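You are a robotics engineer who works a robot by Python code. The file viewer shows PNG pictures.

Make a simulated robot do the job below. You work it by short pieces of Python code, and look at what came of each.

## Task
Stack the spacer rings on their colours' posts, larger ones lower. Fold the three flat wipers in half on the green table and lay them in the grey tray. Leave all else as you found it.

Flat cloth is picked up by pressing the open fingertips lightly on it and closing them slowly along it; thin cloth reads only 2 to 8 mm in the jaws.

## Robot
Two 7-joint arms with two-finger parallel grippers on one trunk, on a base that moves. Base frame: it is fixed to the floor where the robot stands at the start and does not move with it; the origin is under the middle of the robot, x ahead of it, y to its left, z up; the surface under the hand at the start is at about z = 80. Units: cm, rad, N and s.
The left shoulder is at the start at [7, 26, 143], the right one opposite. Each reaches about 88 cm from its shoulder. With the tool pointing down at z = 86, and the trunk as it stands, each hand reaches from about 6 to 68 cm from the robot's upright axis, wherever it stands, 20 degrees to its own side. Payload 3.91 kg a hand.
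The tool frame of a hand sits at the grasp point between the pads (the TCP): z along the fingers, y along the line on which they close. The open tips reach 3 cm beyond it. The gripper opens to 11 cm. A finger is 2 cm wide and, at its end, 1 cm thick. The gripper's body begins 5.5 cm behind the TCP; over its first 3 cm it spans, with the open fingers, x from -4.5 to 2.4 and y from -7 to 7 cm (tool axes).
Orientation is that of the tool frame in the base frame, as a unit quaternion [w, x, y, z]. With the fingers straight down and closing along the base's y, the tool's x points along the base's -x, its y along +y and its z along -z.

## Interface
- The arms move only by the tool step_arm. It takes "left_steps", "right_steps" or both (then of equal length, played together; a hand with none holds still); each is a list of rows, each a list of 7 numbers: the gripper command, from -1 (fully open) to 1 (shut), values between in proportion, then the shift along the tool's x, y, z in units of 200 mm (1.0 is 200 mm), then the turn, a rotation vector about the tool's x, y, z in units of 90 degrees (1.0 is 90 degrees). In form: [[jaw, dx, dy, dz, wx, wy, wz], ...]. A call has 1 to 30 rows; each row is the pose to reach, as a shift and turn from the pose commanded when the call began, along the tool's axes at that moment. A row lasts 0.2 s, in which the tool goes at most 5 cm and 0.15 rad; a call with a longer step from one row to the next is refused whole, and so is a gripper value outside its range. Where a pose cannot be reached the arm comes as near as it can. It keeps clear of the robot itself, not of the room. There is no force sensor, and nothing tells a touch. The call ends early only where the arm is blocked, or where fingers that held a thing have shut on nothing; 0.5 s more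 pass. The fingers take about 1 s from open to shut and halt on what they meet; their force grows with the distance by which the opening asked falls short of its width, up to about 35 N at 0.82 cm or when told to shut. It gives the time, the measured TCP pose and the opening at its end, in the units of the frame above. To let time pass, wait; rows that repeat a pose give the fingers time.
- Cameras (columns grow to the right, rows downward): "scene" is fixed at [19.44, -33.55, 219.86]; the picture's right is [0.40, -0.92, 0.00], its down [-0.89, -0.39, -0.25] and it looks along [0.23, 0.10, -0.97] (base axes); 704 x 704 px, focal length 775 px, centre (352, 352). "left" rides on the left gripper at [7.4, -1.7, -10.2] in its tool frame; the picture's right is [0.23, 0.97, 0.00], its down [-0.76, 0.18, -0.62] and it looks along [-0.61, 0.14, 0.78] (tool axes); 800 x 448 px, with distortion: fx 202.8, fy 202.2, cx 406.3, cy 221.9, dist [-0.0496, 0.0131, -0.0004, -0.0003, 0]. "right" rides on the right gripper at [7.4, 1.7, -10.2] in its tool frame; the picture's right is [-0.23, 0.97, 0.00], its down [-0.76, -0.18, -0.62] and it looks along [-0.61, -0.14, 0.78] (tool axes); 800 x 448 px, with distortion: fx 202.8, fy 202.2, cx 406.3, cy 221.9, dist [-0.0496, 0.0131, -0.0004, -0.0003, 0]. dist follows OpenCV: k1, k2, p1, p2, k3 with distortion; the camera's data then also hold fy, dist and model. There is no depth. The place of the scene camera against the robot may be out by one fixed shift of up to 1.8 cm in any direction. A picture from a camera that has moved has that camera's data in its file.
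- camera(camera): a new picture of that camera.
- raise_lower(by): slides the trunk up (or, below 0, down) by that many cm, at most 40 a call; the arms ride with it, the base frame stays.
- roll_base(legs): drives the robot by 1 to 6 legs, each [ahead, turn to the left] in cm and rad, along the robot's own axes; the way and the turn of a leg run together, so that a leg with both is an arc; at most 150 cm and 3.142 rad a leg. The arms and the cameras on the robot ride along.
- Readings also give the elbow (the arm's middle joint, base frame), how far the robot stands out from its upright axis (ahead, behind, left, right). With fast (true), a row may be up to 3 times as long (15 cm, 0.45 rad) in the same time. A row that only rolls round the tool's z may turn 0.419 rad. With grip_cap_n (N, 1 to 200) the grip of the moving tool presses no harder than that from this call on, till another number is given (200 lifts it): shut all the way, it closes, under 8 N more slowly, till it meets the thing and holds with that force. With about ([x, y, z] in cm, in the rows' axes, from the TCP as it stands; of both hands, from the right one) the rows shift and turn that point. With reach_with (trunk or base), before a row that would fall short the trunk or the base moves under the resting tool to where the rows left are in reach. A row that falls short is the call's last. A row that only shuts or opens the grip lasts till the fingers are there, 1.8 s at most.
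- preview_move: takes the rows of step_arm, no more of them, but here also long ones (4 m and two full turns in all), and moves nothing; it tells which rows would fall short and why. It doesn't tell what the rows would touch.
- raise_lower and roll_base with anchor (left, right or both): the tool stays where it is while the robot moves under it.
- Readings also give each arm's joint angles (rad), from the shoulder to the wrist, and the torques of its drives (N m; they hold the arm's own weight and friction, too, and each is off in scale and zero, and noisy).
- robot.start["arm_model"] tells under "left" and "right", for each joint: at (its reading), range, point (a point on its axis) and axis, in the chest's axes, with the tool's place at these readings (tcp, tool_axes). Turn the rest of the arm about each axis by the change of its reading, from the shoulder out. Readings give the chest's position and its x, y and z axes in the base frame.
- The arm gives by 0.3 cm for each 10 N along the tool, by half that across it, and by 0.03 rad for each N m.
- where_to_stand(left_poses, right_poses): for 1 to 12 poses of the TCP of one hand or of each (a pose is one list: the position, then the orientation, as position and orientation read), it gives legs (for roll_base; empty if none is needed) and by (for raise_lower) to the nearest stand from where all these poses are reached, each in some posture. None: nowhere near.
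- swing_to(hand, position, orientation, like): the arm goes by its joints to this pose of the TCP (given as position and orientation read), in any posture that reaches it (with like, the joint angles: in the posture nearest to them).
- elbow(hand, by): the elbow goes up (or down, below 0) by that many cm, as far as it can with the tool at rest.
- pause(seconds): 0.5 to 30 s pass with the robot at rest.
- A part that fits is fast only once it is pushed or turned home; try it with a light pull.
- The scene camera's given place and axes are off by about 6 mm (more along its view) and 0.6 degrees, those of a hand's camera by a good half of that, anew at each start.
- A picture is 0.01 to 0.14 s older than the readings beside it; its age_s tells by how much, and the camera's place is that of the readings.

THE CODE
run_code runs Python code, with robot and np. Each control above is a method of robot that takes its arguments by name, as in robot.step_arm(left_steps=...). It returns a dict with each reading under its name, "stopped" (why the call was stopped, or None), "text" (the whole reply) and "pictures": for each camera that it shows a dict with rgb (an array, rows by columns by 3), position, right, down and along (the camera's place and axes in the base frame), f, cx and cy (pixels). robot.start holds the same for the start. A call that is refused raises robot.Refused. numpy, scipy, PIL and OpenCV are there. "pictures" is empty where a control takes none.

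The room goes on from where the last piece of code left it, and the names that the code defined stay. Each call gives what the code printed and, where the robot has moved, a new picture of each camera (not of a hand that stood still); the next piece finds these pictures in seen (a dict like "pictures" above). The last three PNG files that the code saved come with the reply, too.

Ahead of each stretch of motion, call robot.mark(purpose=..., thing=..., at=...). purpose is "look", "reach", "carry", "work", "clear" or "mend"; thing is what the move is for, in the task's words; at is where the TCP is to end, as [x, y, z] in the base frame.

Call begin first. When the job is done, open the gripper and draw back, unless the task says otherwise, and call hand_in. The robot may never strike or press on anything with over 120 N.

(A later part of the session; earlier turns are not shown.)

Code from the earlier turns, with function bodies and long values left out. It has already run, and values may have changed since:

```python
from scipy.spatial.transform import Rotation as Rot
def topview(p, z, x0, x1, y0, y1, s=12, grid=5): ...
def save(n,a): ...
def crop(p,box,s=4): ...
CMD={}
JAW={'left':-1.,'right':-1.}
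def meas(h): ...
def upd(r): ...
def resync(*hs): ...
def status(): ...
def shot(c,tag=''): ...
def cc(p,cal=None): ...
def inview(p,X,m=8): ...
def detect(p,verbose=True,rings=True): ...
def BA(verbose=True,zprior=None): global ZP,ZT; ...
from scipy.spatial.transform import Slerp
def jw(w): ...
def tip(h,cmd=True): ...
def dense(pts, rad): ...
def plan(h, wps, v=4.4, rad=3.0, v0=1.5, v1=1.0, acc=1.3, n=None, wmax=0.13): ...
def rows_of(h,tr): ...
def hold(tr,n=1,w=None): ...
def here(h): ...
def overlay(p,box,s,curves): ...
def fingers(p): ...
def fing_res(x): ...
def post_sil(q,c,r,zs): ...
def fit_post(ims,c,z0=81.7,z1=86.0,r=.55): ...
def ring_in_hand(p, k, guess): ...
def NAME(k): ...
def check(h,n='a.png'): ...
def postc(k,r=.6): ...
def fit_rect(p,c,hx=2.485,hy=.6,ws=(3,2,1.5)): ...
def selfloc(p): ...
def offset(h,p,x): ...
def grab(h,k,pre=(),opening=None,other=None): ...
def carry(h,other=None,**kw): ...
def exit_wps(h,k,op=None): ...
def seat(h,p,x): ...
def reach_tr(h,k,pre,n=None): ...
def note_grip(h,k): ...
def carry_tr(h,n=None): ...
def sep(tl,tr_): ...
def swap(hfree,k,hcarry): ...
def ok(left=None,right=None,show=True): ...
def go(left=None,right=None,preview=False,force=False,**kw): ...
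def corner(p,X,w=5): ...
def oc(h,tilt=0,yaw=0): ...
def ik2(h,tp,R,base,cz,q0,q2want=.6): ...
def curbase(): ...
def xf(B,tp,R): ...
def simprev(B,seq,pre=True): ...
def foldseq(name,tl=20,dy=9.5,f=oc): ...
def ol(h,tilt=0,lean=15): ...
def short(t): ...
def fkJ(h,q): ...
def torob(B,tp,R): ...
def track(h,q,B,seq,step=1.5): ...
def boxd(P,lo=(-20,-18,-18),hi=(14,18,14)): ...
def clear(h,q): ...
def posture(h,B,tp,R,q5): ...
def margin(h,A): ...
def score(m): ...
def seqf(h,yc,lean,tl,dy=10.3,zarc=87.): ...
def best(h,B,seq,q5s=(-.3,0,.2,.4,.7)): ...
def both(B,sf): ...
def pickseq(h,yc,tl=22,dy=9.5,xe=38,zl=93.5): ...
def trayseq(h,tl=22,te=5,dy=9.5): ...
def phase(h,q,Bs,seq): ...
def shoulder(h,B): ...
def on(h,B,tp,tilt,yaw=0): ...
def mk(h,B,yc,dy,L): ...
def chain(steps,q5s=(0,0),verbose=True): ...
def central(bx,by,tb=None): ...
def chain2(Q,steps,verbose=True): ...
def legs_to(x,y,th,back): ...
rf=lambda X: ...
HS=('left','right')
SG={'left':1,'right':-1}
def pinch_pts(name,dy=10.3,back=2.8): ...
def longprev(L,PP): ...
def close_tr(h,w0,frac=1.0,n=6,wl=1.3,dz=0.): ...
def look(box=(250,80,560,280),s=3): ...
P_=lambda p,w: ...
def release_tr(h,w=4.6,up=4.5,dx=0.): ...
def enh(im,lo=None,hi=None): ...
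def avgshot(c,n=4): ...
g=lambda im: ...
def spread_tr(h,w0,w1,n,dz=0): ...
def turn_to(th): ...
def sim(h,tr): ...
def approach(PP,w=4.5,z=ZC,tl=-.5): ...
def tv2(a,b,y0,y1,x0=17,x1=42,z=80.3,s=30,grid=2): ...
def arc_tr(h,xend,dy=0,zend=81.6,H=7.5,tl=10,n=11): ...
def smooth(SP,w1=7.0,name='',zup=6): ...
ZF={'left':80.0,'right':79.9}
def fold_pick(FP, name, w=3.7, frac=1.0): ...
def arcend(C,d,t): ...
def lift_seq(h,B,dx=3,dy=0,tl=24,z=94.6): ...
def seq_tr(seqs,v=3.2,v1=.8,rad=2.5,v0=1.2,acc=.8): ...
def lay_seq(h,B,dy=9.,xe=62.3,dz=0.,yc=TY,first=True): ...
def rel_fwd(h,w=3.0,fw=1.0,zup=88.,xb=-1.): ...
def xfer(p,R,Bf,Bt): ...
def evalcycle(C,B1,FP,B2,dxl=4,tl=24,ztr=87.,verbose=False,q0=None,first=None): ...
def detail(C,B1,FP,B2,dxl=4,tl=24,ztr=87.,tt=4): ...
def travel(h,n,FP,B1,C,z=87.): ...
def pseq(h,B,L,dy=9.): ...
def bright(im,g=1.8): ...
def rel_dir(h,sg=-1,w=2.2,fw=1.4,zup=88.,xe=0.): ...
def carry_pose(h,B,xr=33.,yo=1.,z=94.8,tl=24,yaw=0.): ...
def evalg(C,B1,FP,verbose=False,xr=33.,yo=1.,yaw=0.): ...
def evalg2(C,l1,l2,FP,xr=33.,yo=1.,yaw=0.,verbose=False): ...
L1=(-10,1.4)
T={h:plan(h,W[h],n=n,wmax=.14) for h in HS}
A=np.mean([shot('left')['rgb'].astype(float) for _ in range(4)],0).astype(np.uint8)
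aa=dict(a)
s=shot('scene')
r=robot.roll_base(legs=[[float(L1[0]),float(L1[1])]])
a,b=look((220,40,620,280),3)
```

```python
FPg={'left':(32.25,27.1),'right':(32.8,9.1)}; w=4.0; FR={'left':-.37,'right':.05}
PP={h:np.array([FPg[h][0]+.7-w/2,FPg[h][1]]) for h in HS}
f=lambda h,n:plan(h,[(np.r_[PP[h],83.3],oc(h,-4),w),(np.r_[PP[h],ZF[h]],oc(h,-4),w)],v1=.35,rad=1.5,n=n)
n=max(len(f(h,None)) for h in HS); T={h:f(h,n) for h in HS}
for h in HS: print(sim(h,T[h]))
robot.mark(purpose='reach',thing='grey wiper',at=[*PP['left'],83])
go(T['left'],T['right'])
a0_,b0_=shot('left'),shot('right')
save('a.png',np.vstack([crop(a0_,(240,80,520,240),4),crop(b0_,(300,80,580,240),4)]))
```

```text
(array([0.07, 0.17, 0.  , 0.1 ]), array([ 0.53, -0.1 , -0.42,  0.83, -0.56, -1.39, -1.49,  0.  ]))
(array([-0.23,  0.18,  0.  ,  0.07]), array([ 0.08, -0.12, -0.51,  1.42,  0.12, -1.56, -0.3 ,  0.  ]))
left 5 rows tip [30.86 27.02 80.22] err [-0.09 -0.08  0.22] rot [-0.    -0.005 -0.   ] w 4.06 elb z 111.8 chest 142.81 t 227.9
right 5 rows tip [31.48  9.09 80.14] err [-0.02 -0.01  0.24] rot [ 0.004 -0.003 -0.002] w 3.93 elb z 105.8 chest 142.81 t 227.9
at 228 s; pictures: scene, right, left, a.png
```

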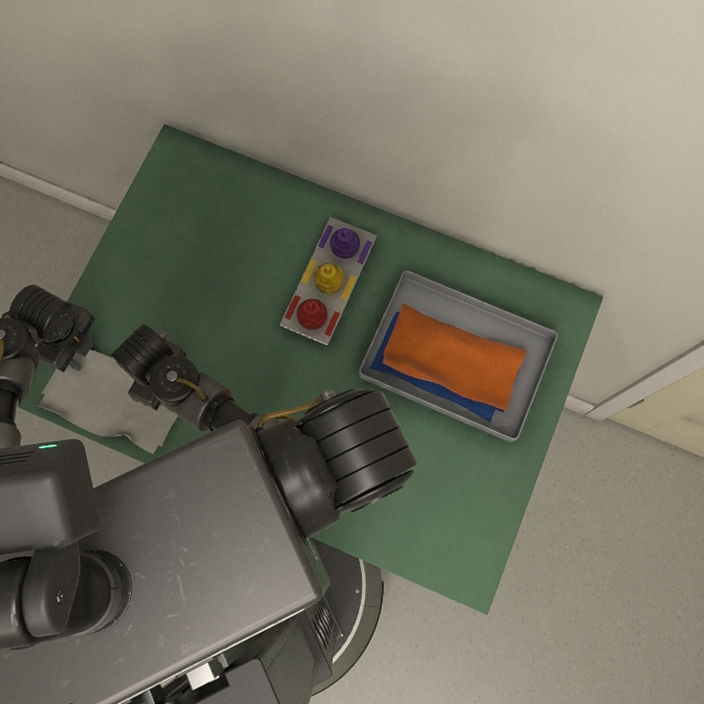

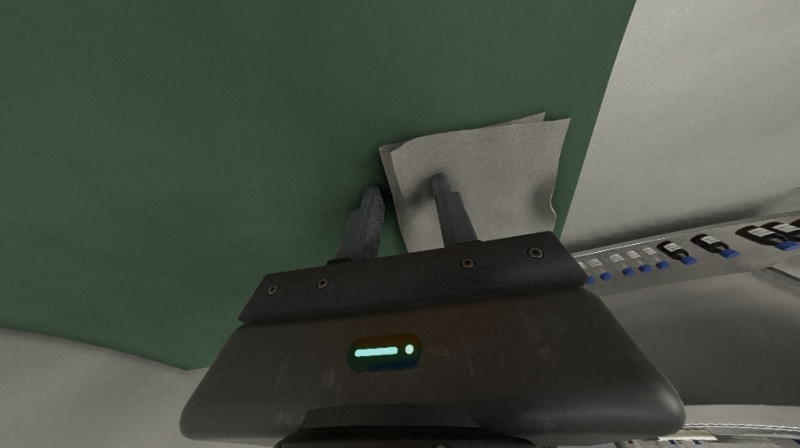

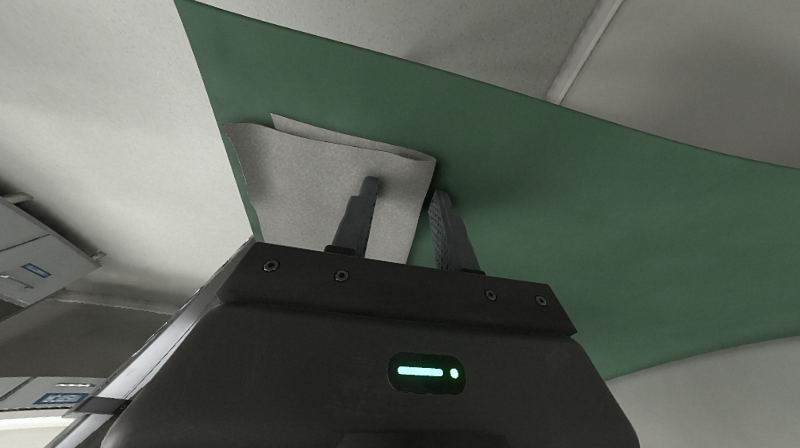

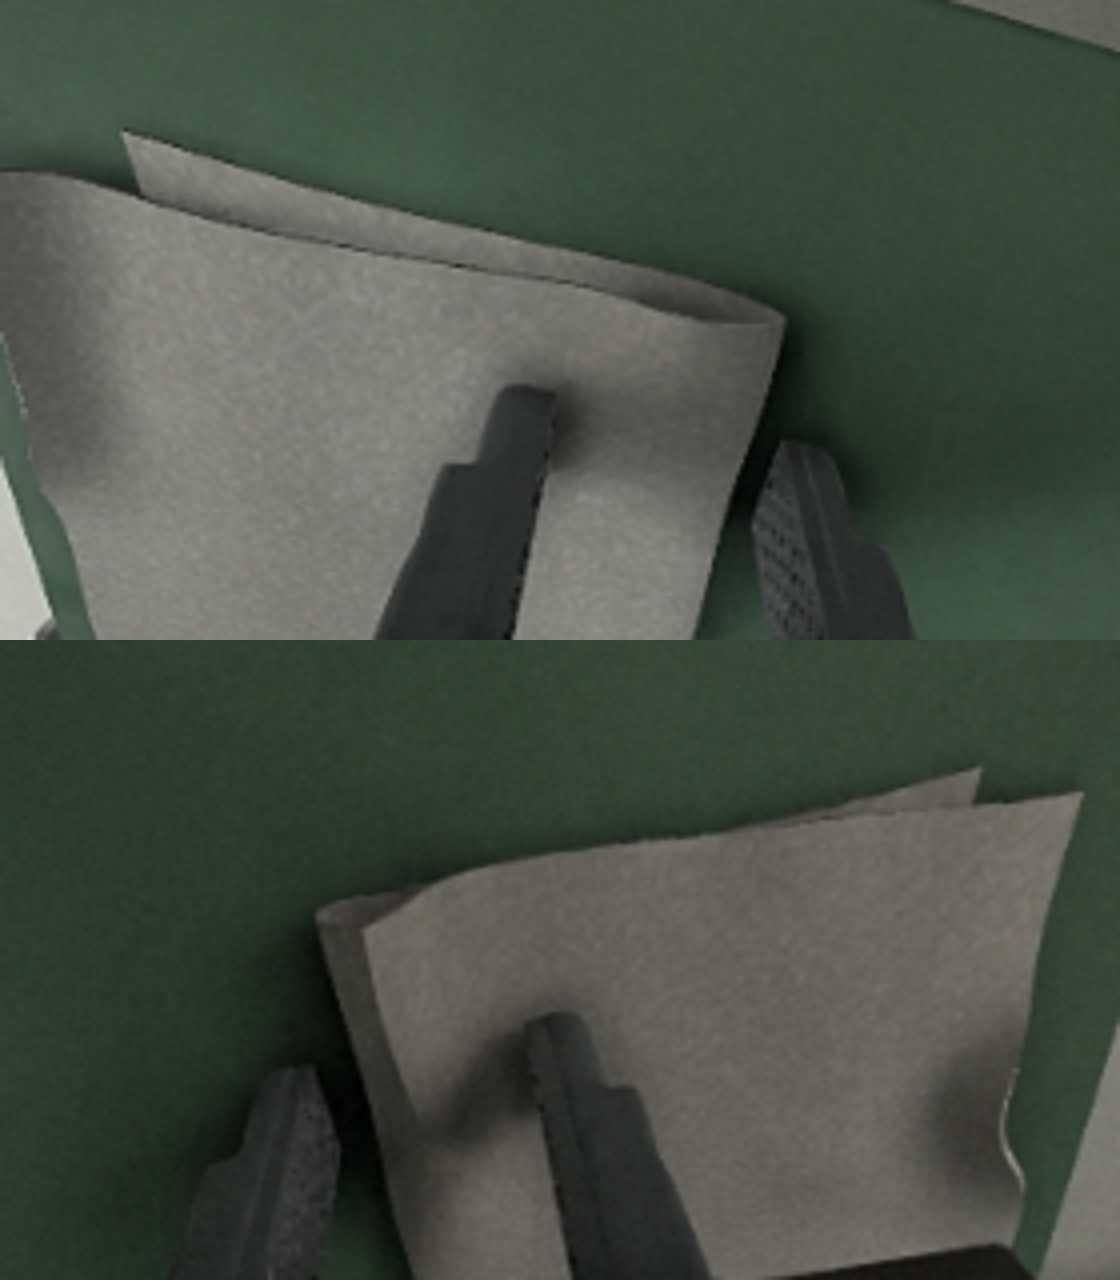

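```python
for h in HS:
    a0=tip(h); R=CMD[h][1]; u=R[:,1]*np.sign(R[0,1])
    T[h]=[(a0-np.r_[u[:2],0]*(w-max(x,.5))/2*FR[h]+np.array([0,0,.11*(w-max(x,.5))/(w-.5)])-3*R[:,2],R,jw(x)) for x in list(np.linspace(w,1.3,5)[1:])+[0,0]]
robot.mark(purpose='reach',thing='grey wiper',at=T['left'][-1][0].tolist())
go(T['left'],T['right'])
a,b=shot('left'),shot('right')
save('a.png',np.vstack([crop(a,(220,80,500,240),4),crop(b,(320,80,600,240),4)]))
save('t.png',tv2(a,b,2,35,15,39,80.3,s=30))
```

```text
left 6 rows tip [31.38 27.13 80.29] err [-0.22  0.03  0.18] rot [ 0.004  0.005 -0.002] w 0.81 elb z 112.3 chest 142.8 t 229.2
right 6 rows tip [31.45  9.16 80.12] err [0.04 0.06 0.11] rot [-0.     0.001 -0.004] w 0.53 elb z 105.81 chest 142.8 t 229.2
at 230 s; pictures: scene, right, left, a.png, t.png
```

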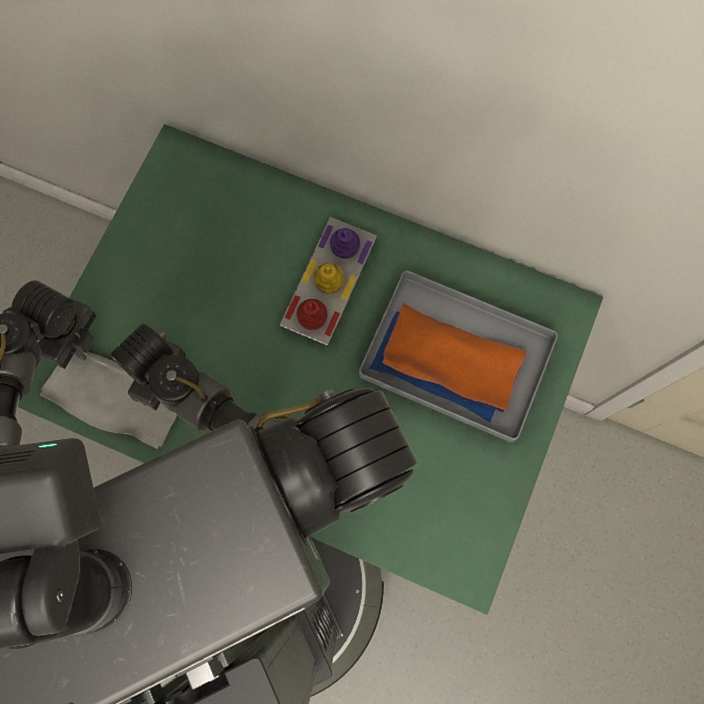

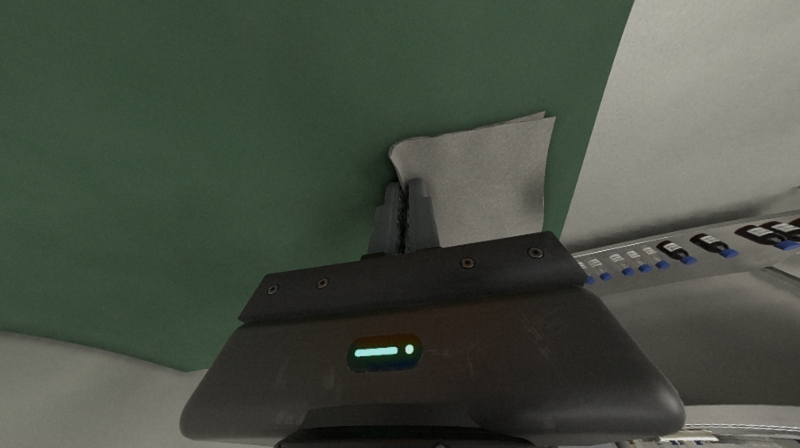

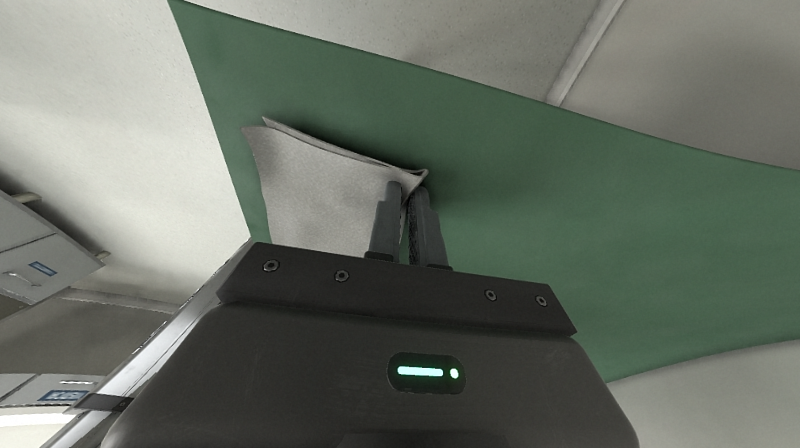

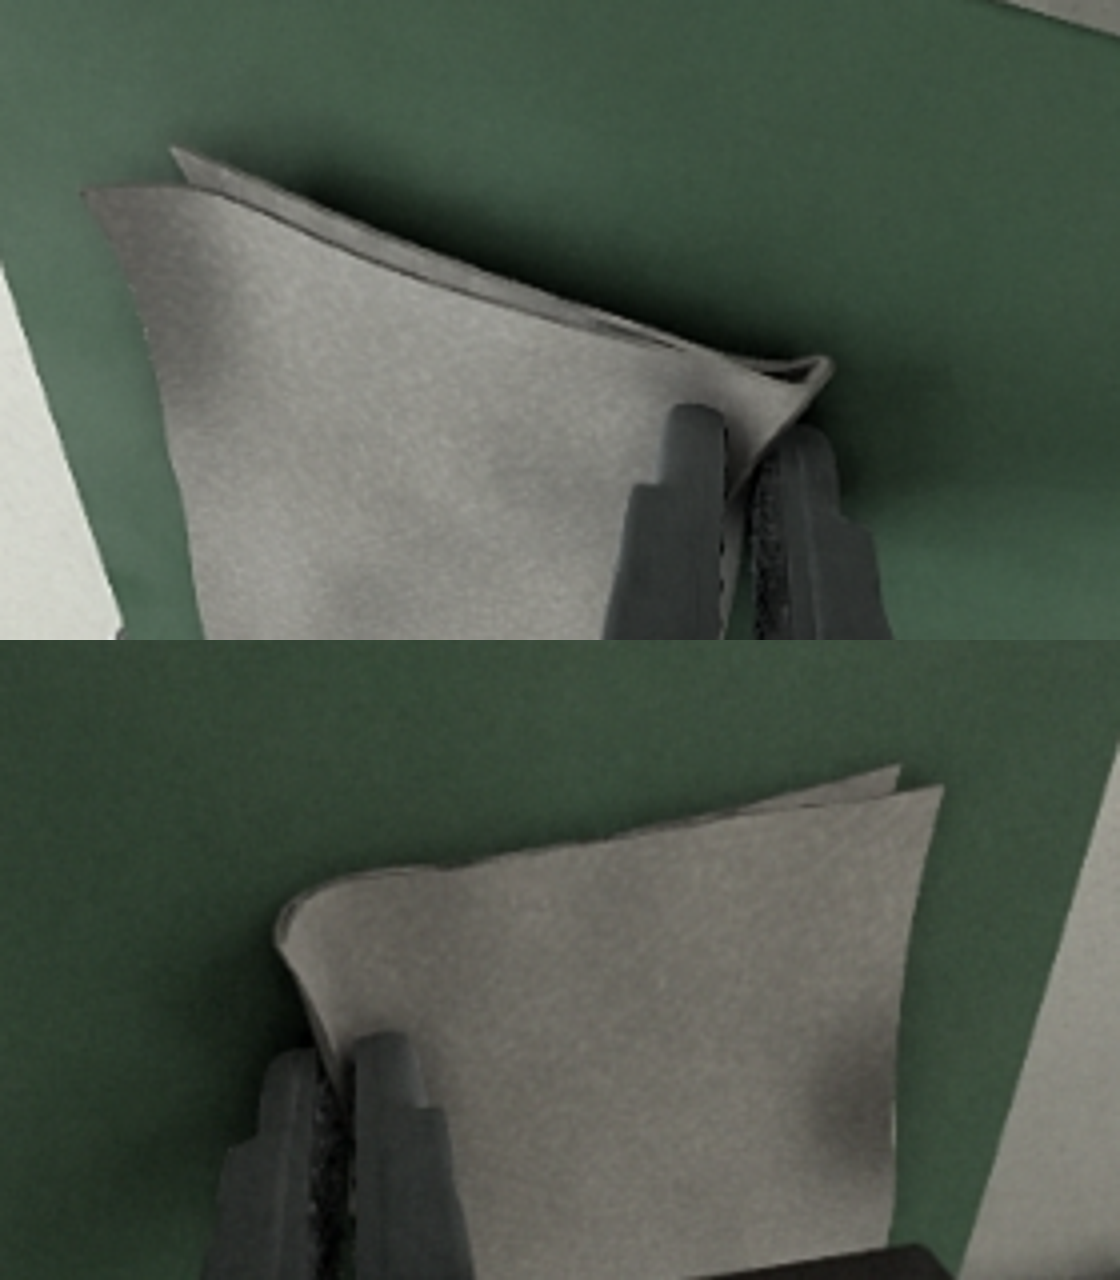

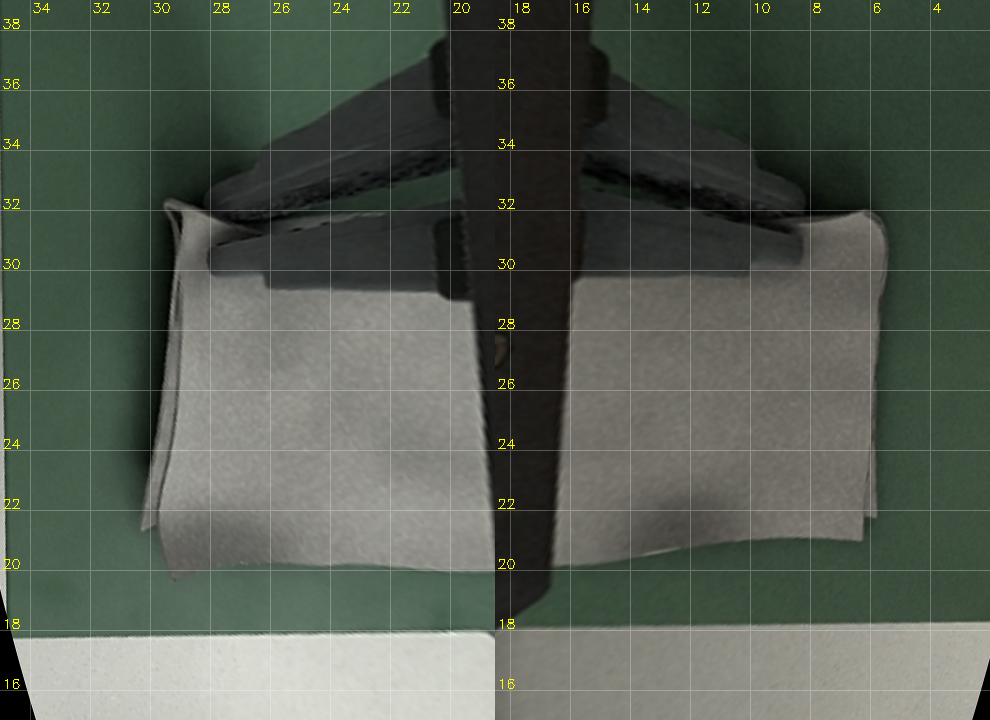

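```python
B=curbase()
seqs={}
for h in HS:
    a0=tip(h); seqs[h]=[(p,on(h,B,p,t)) for p,t in((a0+[-.5,0,4],5),(a0+[-1.2,0,9.5],15),(a0+[-1.2,-1,13.6],21))]
T=seq_tr(seqs,v=3.,v1=1.)
for h in HS: print(sim(h,T[h]))
robot.mark(purpose='carry',thing='grey wiper',at=T['left'][-1][0].tolist())
go(T['left'],T['right'])
a,b=look((220,60,600,300),3); status()
```

```text
(array([0.3 , 0.19, 0.  , 0.1 ]), array([ 0.21, -0.12, -0.18,  1.71, -0.82, -1.57, -1.45,  0.  ]))
(array([0.26, 0.16, 0.  , 0.09]), array([-0.04,  0.08, -0.71,  2.05,  0.17, -1.61, -0.14,  0.  ]))
left 7 rows tip [30.39 26.03 93.72] err [-0.   -0.07  0.01] rot [-0.004  0.004 -0.002] w 0.22 elb z 106.7 chest 142.8 t 231.7
right 7 rows tip [30.23  8.06 93.6 ] err [ 0.01 -0.04 -0.01] rot [-0.002 -0.     0.001] w 0.22 elb z 104.9 chest 142.8 t 231.7
left tip [30.39 26.03 93.72] w 0.22 elb [-1.1, 8.8, 106.7] q [0.204, -0.126, -0.161, 1.709, -0.841, -1.581, -1.44]
right tip [30.23  8.06 93.6 ] w 0.22 elb [29.3, -29.4, 104.9] q [-0.04, 0.082, -0.71, 2.058, 0.159, -1.609, -0.136]
chest [3.53, -18.02, 142.8] base [3.24, -17.94, 0.871] t 231.7 stopped None
at 232 s; pictures: scene, right, left, a.png
```

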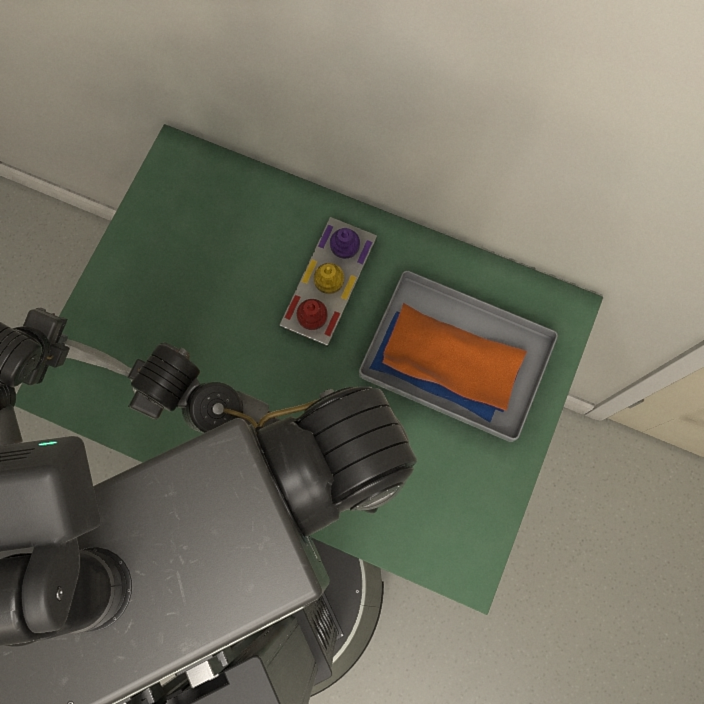

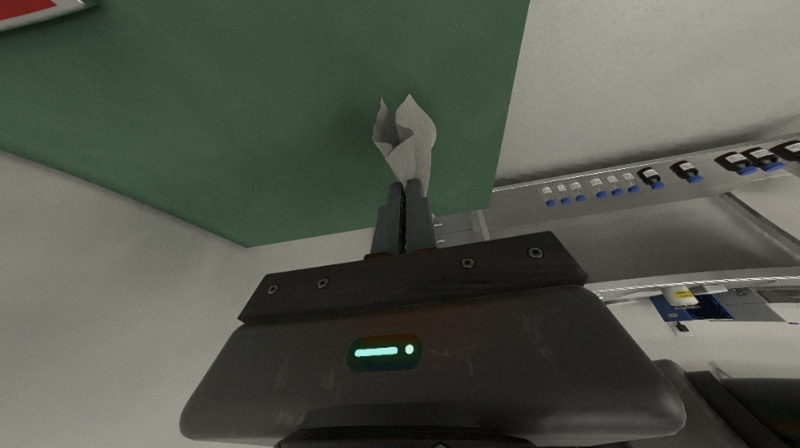

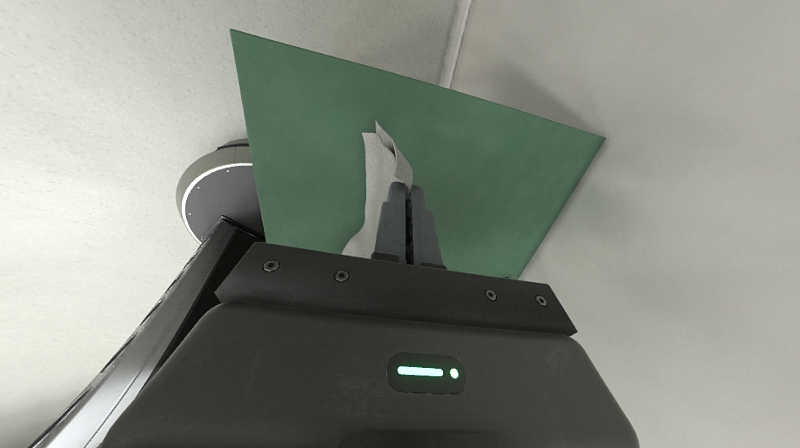

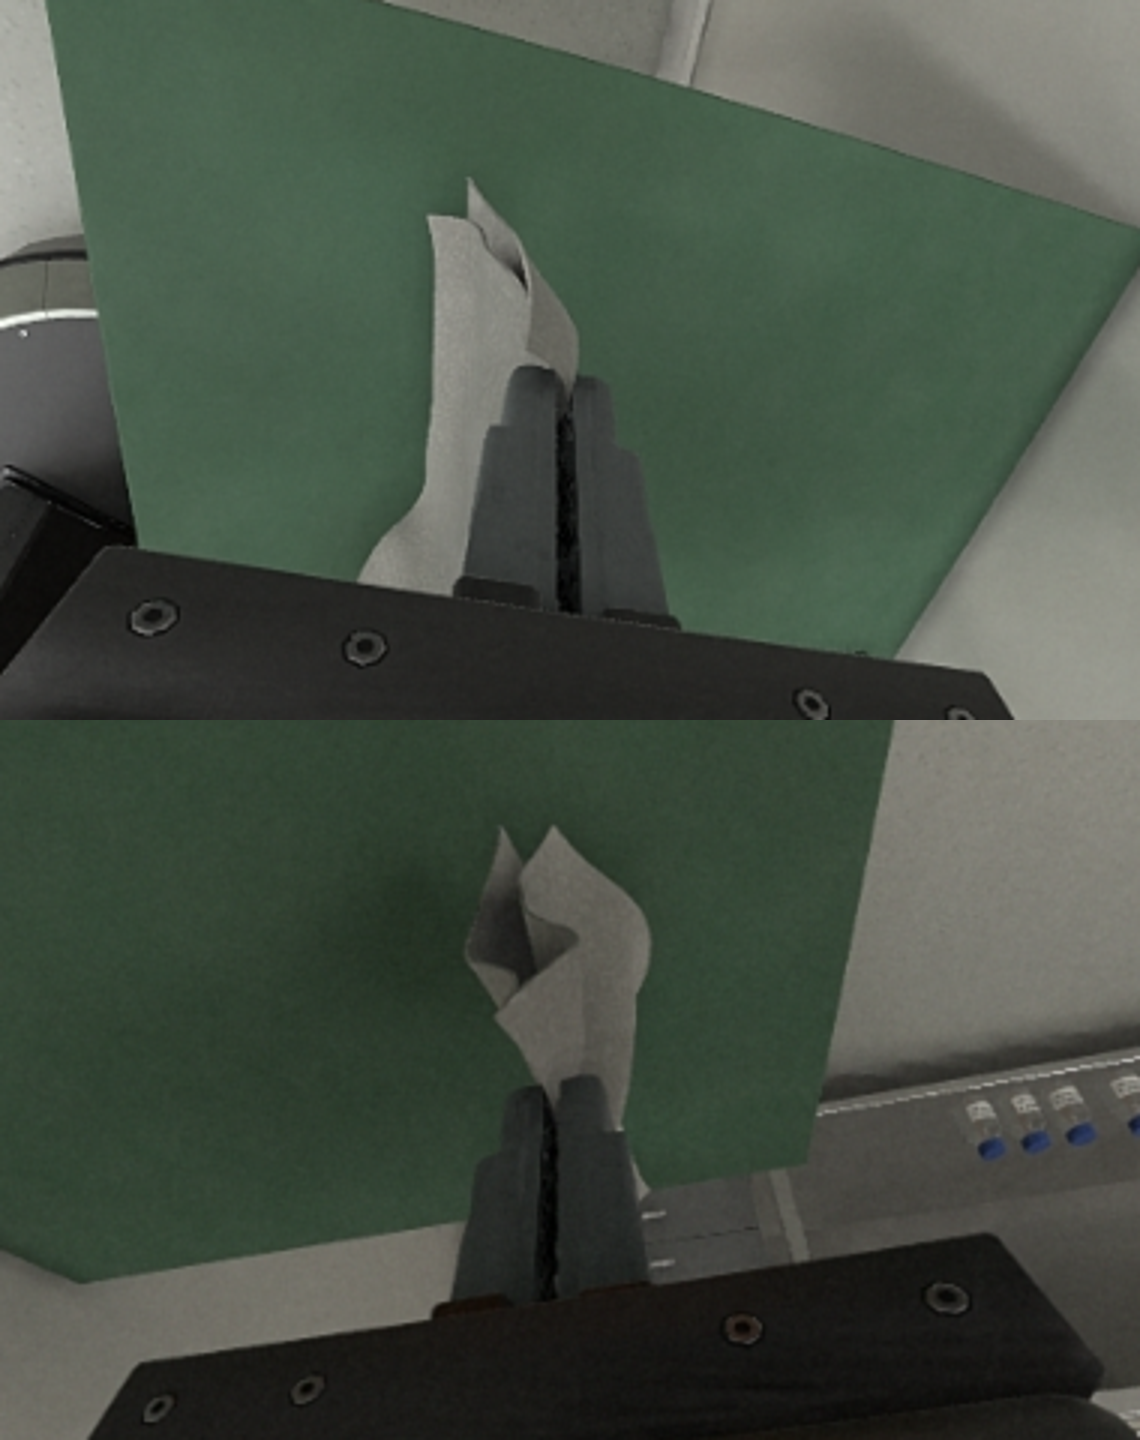

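```python
B=curbase()
E={h:carry_pose(h,B,37.,-5.,z=95.3,tl=23,yaw=.25) for h in HS}
c0=(tip('left')+tip('right'))/2; c1=(E['left'][0]+E['right'][0])/2
y0=0.; y1=B[2]+.25; N=11
T={h:[] for h in HS}
for i in range(1,N+1):
    u=i/N; s_=u-np.sin(2*np.pi*u)/(2*np.pi)*.55
    c=c0+(c1-c0)*s_; yw=y0+(y1-y0)*s_
    for h in HS:
        p=c+SG[h]*9*np.array([-np.sin(yw),np.cos(yw),0]); R=on(h,B,p,21+2*s_,np.degrees(yw)); T[h].append((p-3*R[:,2],R,JAW[h]))
for h in HS:
    Rs=Rot.from_matrix([CMD[h][1]]+[R for p,R,j in T[h]]); print(sim(h,T[h]),(Rs[1:]*Rs[:-1].inv()).magnitude().max())
print(np.round(c0,1),np.round(c1,1),np.round(E['left'][0],1),np.round(E['right'][0],1))
L2=(10.,-.4-B[2]); B2=arcend(B,*L2); print(L2,np.round(B2,2),[np.round(xfer(*E[h],B,B2)[0],1) for h in HS])
```

```text
(array([-0.05,  0.06,  0.  ,  0.06]), array([-0.2 , -0.08, -0.4 ,  2.16, -0.5 , -1.63, -0.48,  0.  ])) 0.16110060666140438
(array([2.94, 0.03, 0.  , 0.06]), array([-0.17,  0.04, -0.32,  2.19, -0.06, -1.62, -1.44,  0.  ])) 0.1613717992024538
[30.3 17.1 93.7] [31.1  7.1 95.3] [23.  11.  95.3] [39.2  3.2 95.3]
(10.0, np.float64(-1.2737660331512957)) [ 12.61 -15.83  -0.4  142.8 ] [array([ 46.1, -25.9,  95.3]), array([ 43.4, -43.7,  95.3])]
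at 232 s; pictures: none, as the robot has not moved
```

```python
N=13; T={h:[] for h in HS}
for i in range(1,N+1):
    u=i/N; s_=u-np.sin(2*np.pi*u)/(2*np.pi)*.55
    c=c0+(c1-c0)*s_; yw=y0+(y1-y0)*s_
    for h in HS:
        p=c+SG[h]*9*np.array([-np.sin(yw),np.cos(yw),0]); R=on(h,B,p,21+2*s_,np.degrees(yw)); T[h].append((p-3*R[:,2],R,JAW[h]))
robot.mark(purpose='carry',thing='grey wiper',at=T['left'][-1][0].tolist())
go(T['left'],T['right'])
assert all(np.linalg.norm(tip(h,False)-E[h][0])<.6 for h in HS)
a,b=shot('left'),shot('right'); im=np.hstack([crop(a,(280,60,540,280),2),crop(b,(280,60,540,280),2)])
robot.mark(purpose='carry',thing='grey wiper',at=[45.5,-25,98])
r=robot.roll_base(legs=[[float(L2[0]),float(L2[1])]]); upd(r); resync(); status()
a,b=shot('left'),shot('right'); save('a.png',np.vstack([im,np.hstack([crop(a,(280,60,540,280),2),crop(b,(280,60,540,280),2)])]))
```

```text
left 13 rows tip [22.94 10.98 95.3 ] err [-0.06 -0.05 -0.  ] rot [ 0.002 -0.    -0.003] w 0.22 elb z 105.2 chest 142.76 t 235.9
right 13 rows tip [39.16  3.21 95.35] err [-0.07 -0.04  0.05] rot [-0.002  0.002 -0.001] w 0.22 elb z 105.0 chest 142.76 t 235.9
left tip [ 46.03 -26.2   95.32] w 0.22 elb [23.8, 3.7, 105.2] q [-0.192, -0.063, -0.426, 2.159, -0.449, -1.625, -0.497]
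right tip [ 43.22 -43.99  95.25] w 0.21 elb [5.5, -41.5, 105.0] q [-0.166, 0.033, -0.323, 2.185, -0.065, -1.62, -1.436]
chest [12.61, -15.86, 142.76] base [12.64, -15.8, -0.409] t 240.0 stopped None
at 241 s; pictures: scene, right, left, a.png
```

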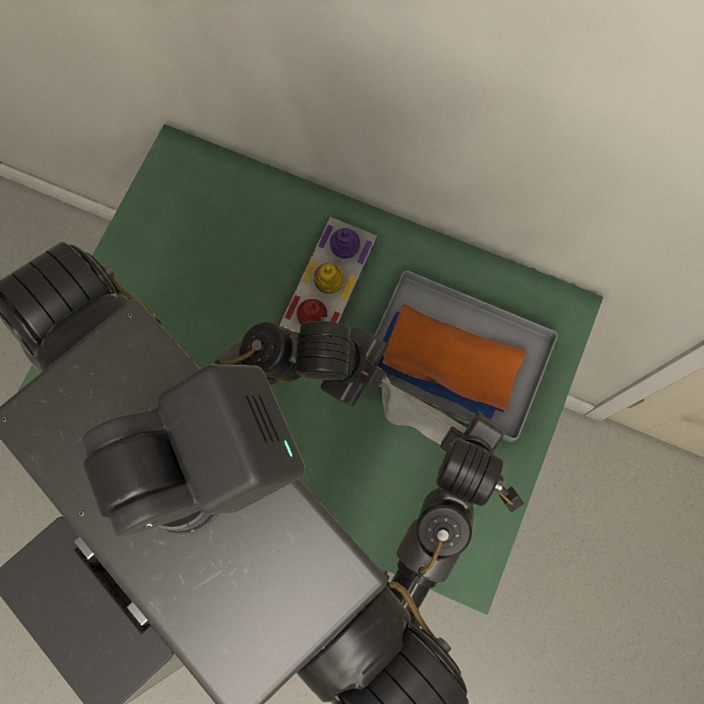

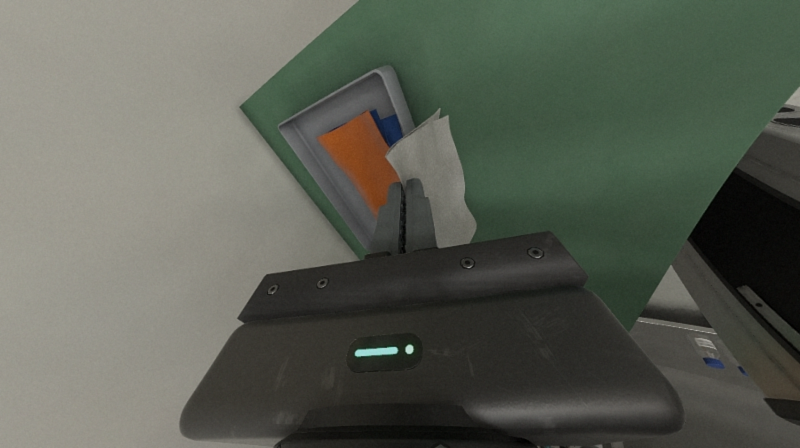

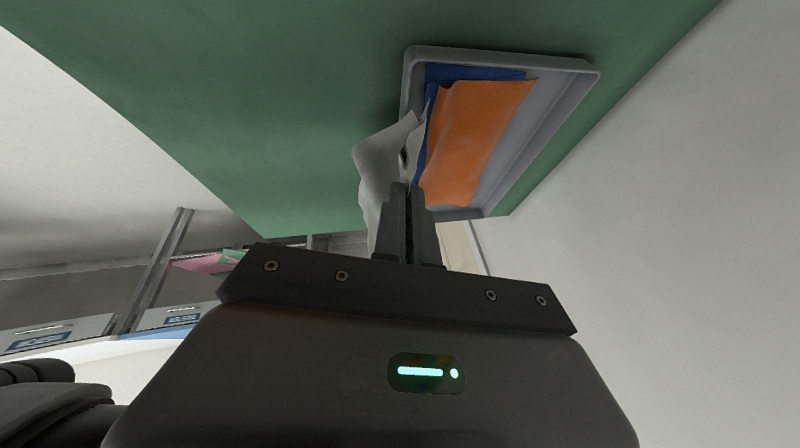

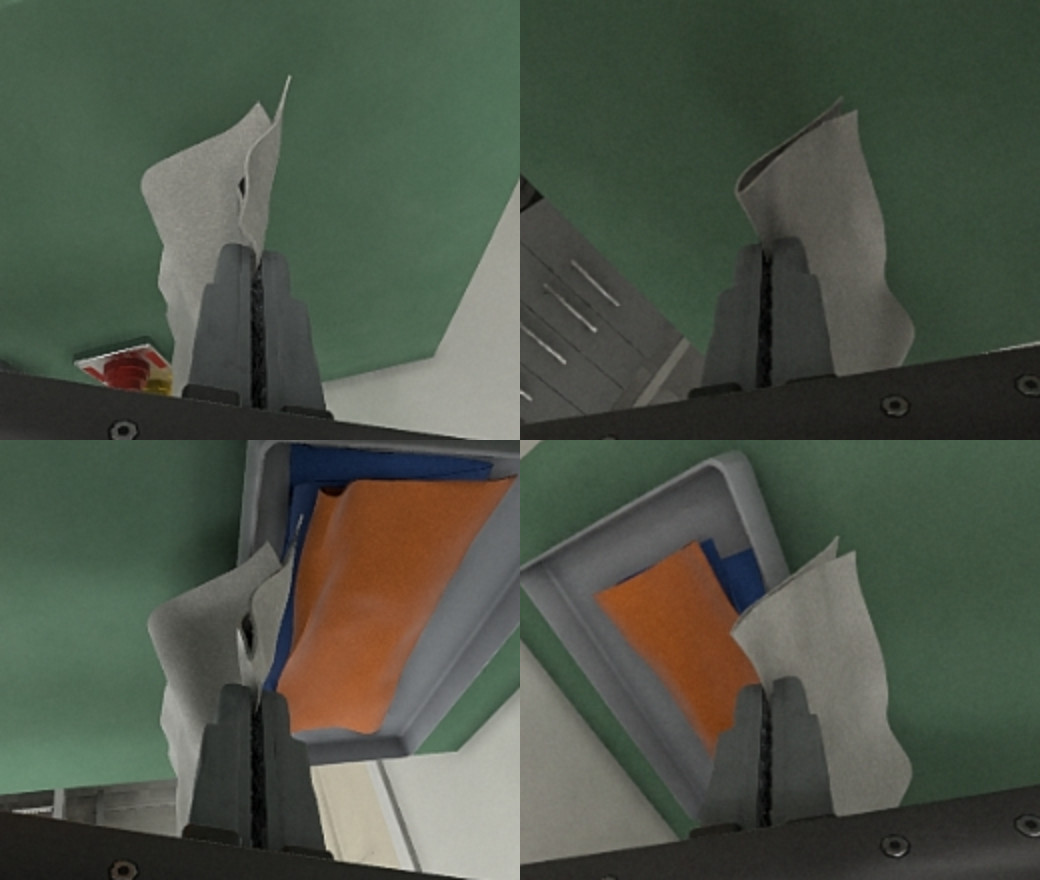

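```python
B=curbase(); yc=-36.4
def gl(h,L,dy=9.05):
    out=[]
    for x,z,tr_,tl_ in L:
        y=yc+SG[h]*dy; out.append(((x,y,z),on(h,B,(x,y),tr_) if h=='right' else Rot.from_euler('y',-5,degrees=True).as_matrix()@on(h,B,(x,y),tl_)))
    return out
L=((45.2,92.2,19,7),(47,90.6,17,4),(50.5,90.3,15,3),(54.5,89.8,13,3),(57.3,88.6,12,2))
L2_=((59.3,86.3,10,2),(60.7,84.3,8,1),(61.5,82.7,7,1))
T=seq_tr({h:gl(h,L) for h in HS},v=2.4,v1=1.)
for h in HS: print(sim(h,T[h]))
TT=seq_tr({h:gl(h,L+L2_) for h in HS},v=2.4,v1=1.)
for h in HS: print(sim(h,TT[h]))
PL,PR=[np.array([p+3*R[:,2] for p,R,j in T[h]]) for h in ('left','right')]
print(len(PL)); print(np.round(np.c_[PL,PR,np.linalg.norm(PL-PR,axis=1)],1)); print(ok(TT['left'],TT['right']))
```

```text
(array([0.59, 0.08, 0.  , 0.09]), array([ 0.19, -0.08, -0.4 ,  1.6 , -0.44, -1.73, -0.33,  0.  ]))
(array([0.55, 0.05, 0.  , 0.09]), array([ 0.26, -0.09, -0.32,  1.49, -0.08, -1.56, -1.56,  0.  ]))
(array([0.6 , 0.08, 0.  , 0.1 ]), array([ 0.3 , -0.04, -0.43,  1.3 , -0.41, -1.5 , -0.32,  0.  ]))
(array([0.12, 0.05, 0.  , 0.14]), array([ 0.44, -0.14, -0.32,  1.02, -0.07, -1.36, -1.56,  0.  ]))
9
[[ 45.8 -26.5  94.5  43.9 -44.5  94.2  18.1]
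 [ 45.6 -26.9  93.3  44.9 -45.1  92.7  18.3]
 [ 45.6 -27.2  92.3  46.3 -45.5  91.2  18.3]
 [ 47.1 -27.4  90.8  48.2 -45.4  90.5  18.1]
 [ 49.4 -27.4  90.4  50.3 -45.5  90.3  18.1]
 [ 51.8 -27.4  90.1  52.4 -45.4  90.1  18.1]
 [ 54.1 -27.4  89.8  54.5 -45.4  89.6  18.1]
 [ 56.  -27.4  89.1  56.2 -45.4  89.1  18.1]
 [ 57.3 -27.4  88.6  57.3 -45.4  88.6  18.1]]
PREVIEW left hand would fall short: row 3, 4, 5, 6, 7 (row 3: the arm would meet the robot's body; short by 0.7 cm and 0.07 rad; another posture of the arm reaches the last pose; with reach_with the robot looks for a place from which the rows are in reach)
False
at 241 s; pictures: scene
```

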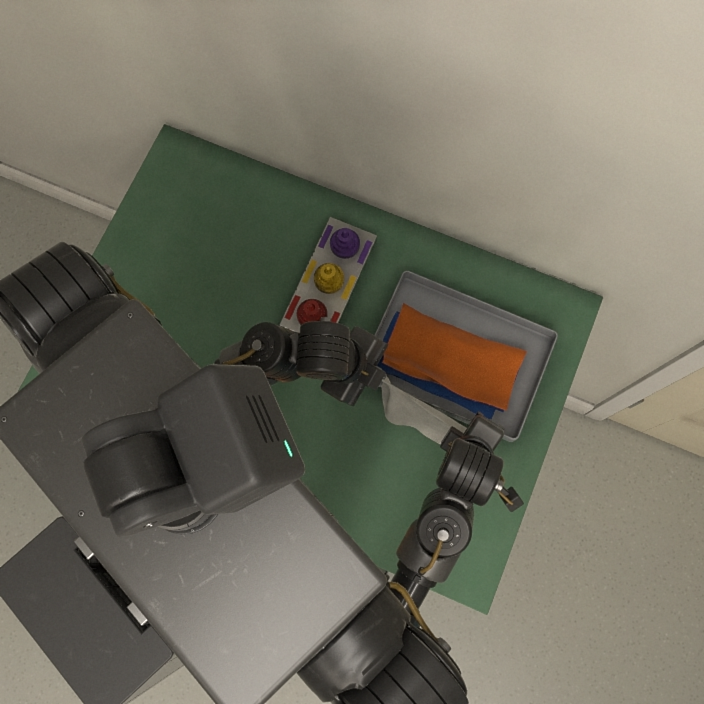

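```python
def rows_sync(L):
    return {h:[(np.array(p)-3*R[:,2],R,JAW[h]) for p,R in gl(h,L)] for h in HS}
def mk(tl):
    X=[(45.4,92.3,20),(45.9,91.0,18),(47.4,90.4,17),(49.6,90.2,16),(51.9,90.1,15),(54.1,89.8,13.5),(56,89.2,12.5),(57.3,88.6,12)]
    T=rows_sync([(x,z,t,u) for (x,z,t),u in zip(X,tl)])
    for h in HS:
        p0=tip(h); R0_=CMD[h][1]; p1=T[h][0][0]+3*T[h][0][1][:,2]; sl=Slerp([0,1],Rot.from_matrix([R0_,T[h][0][1]]))
        pre=[]
        for s in (.25,.62):
            R=sl(s).as_matrix(); pre.append((p0+(p1-p0)*s-3*R[:,2],R,JAW[h]))
        T[h]=pre+T[h]
    return T
for tl in ((12,9,8,7,6,5,5,4),(14,11,10,9,8,7,6,5),(16,13,12,11,10,9,8,7)):
    T=mk(tl); print(tl,sim('left',T['left']),ok(T['left'],T['right']))
```

```text
(12, 9, 8, 7, 6, 5, 5, 4) (array([1.  , 0.09, 0.  , 0.08]), array([ 0.17, -0.07, -0.41,  1.63, -0.45, -1.7 , -0.31,  0.  ])) True
(14, 11, 10, 9, 8, 7, 6, 5) (array([1.17, 0.09, 0.  , 0.09]), array([ 0.17, -0.06, -0.41,  1.64, -0.46, -1.68, -0.3 ,  0.  ])) True
(16, 13, 12, 11, 10, 9, 8, 7) (array([1.56, 0.09, 0.  , 0.09]), array([ 0.16, -0.04, -0.42,  1.66, -0.47, -1.65, -0.28,  0.  ])) True
at 241 s; pictures: scene
```

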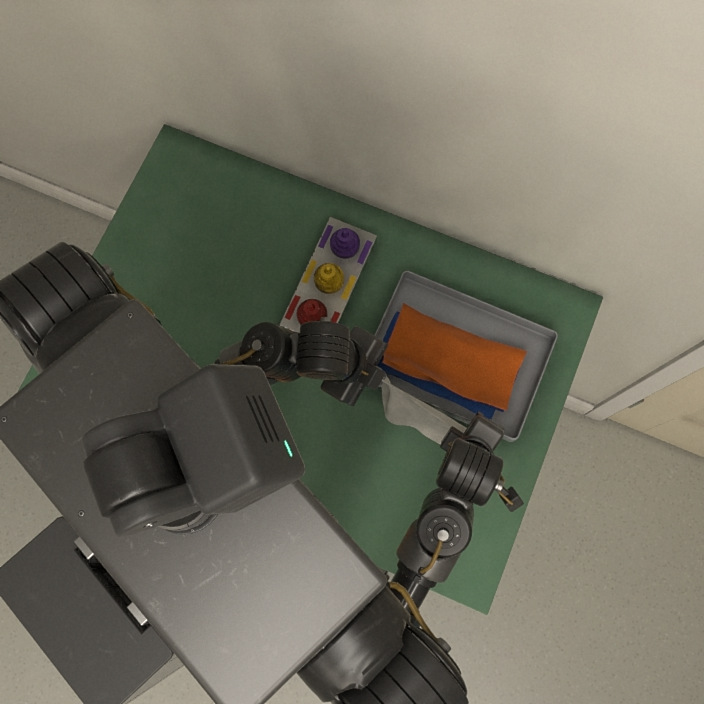

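```python
a,b=shot('left'),shot('right')
print(np.round(cc(a)['position'],1),np.round(cc(b)['position'],1))
save('t.png',np.vstack([np.hstack([topview(cc(a),z,38,54,-36,-19,s=30,grid=2),topview(cc(b),z,38,54,-53,-36,s=30,grid=2)]) for z in (83.4,85.3)]))
save('a.png',crop(a,(330,70,470,230),6))
```

```text
[ 43.2 -14.3 104.5] [ 35.2 -50.8 106.7]
at 241 s; pictures: t.png, a.png
```

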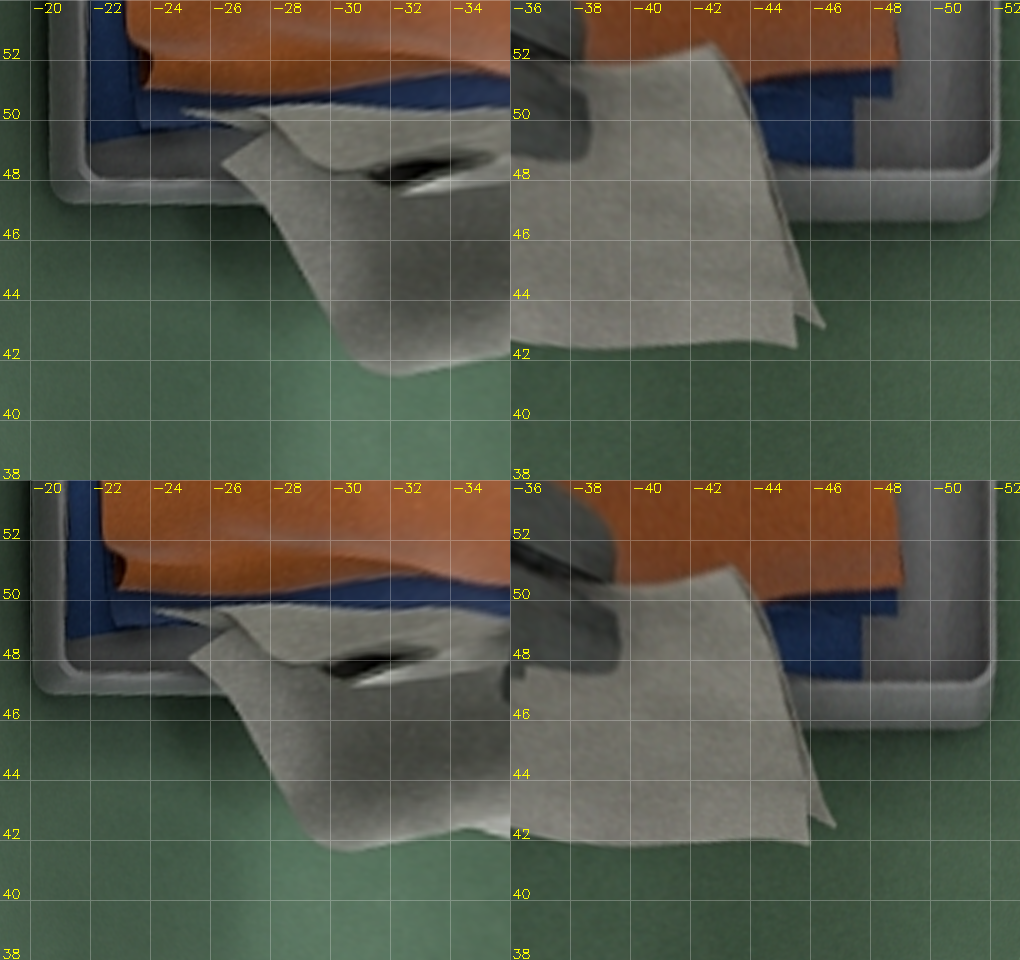

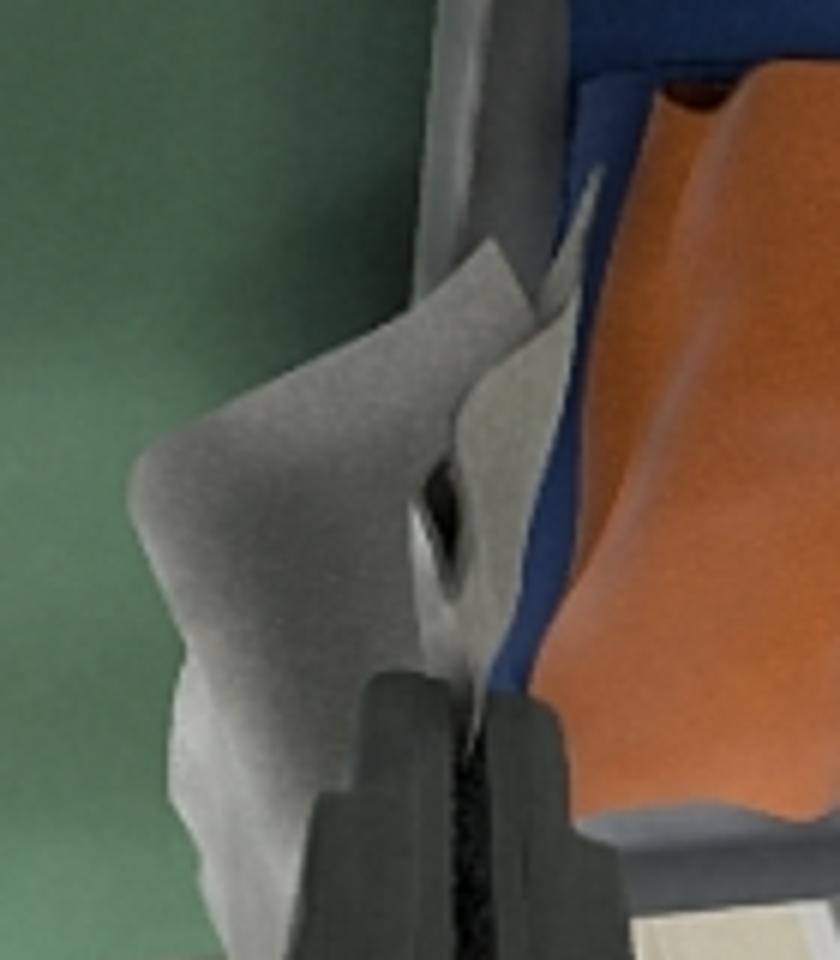

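```python
def mk2(X,pre=(.25,.62)):
    T=rows_sync(X)
    for h in HS:
        p0=tip(h); R0_=CMD[h][1]; p1=T[h][0][0]+3*T[h][0][1][:,2]; sl=Slerp([0,1],Rot.from_matrix([R0_,T[h][0][1]]))
        pr=[]
        for s in pre:
            R=sl(s).as_matrix(); pr.append((p0+(p1-p0)*s-3*R[:,2],R,JAW[h]))
        T[h]=pr+T[h]
    return T
for t0_,t1_ in ((14,10),(16,12),(18,14)):
    X=[(43.0,93.8,21,t0_),(43.0,92.4,19.5,(t0_+t1_)/2),(43.4,91.5,18.5,t1_)]
    T=mk2(X); print(t0_,sim('left',T['left']),sim('right',T['right']),ok(T['left'],T['right']))
```

```text
14 (array([1.75, 0.07, 0.  , 0.09]), array([-0.04,  0.01, -0.68,  1.98, -0.48, -1.75, -0.03,  0.  ])) (array([2.76, 0.04, 0.  , 0.04]), array([-0.14,  0.02, -0.28,  2.06, -0.09, -1.59, -1.61,  0.  ])) True
16 (array([1.82, 0.07, 0.  , 0.1 ]), array([-0.05,  0.04, -0.69,  2.  , -0.49, -1.71, -0.01,  0.  ])) (array([2.76, 0.04, 0.  , 0.04]), array([-0.14,  0.02, -0.28,  2.06, -0.09, -1.59, -1.61,  0.  ])) True
18 (array([1.89, 0.07, 0.  , 0.2 ]), array([-0.04,  0.07, -0.71,  2.01, -0.49, -1.67,  0.02,  0.  ])) (array([2.76, 0.04, 0.  , 0.04]), array([-0.14,  0.02, -0.28,  2.06, -0.09, -1.59, -1.61,  0.  ])) True
at 241 s; pictures: scene
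```

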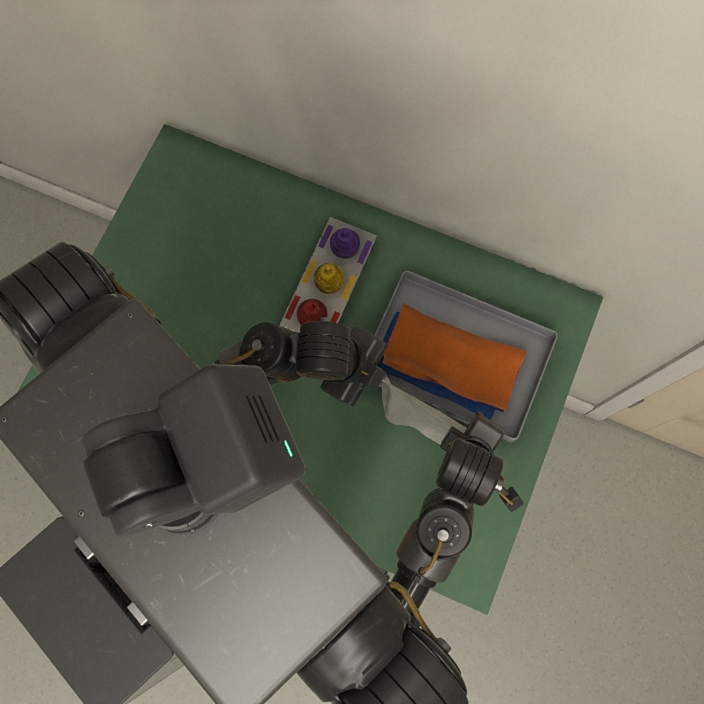

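```python
X=[(43.0,93.9,21,14),(43.0,92.4,19.5,12),(43.7,91.4,18.5,10),(45.6,91.1,18,9),(48,90.9,17,8),(50.2,90.7,16,7),(51.8,90.5,15,6)]
T=mk2(X); print(sim('left',T['left']),sim('right',T['right']))
robot.mark(purpose='carry',thing='grey wiper',at=[61.5,yc+9,85.7])
go(T['left'],T['right'])
a,b=look((260,50,560,270),3)
```

```text
(array([1.01, 0.07, 0.  , 0.09]), array([ 0.07, -0.06, -0.48,  1.81, -0.47, -1.76, -0.23,  0.  ])) (array([1.64, 0.04, 0.  , 0.08]), array([ 0.1 , -0.04, -0.31,  1.77, -0.09, -1.61, -1.58,  0.  ]))
left 9 rows tip [ 51.83 -27.34  90.53] err [0.03 0.01 0.03] rot [-0.001 -0.006 -0.003] w 0.22 elb z 105.4 chest 142.77 t 242.9
right 9 rows tip [ 51.8  -45.42  90.54] err [-0.    0.03  0.04] rot [-0.    -0.001 -0.003] w 0.22 elb z 105.5 chest 142.77 t 242.9
at 243 s; pictures: scene, right, left, a.png
```

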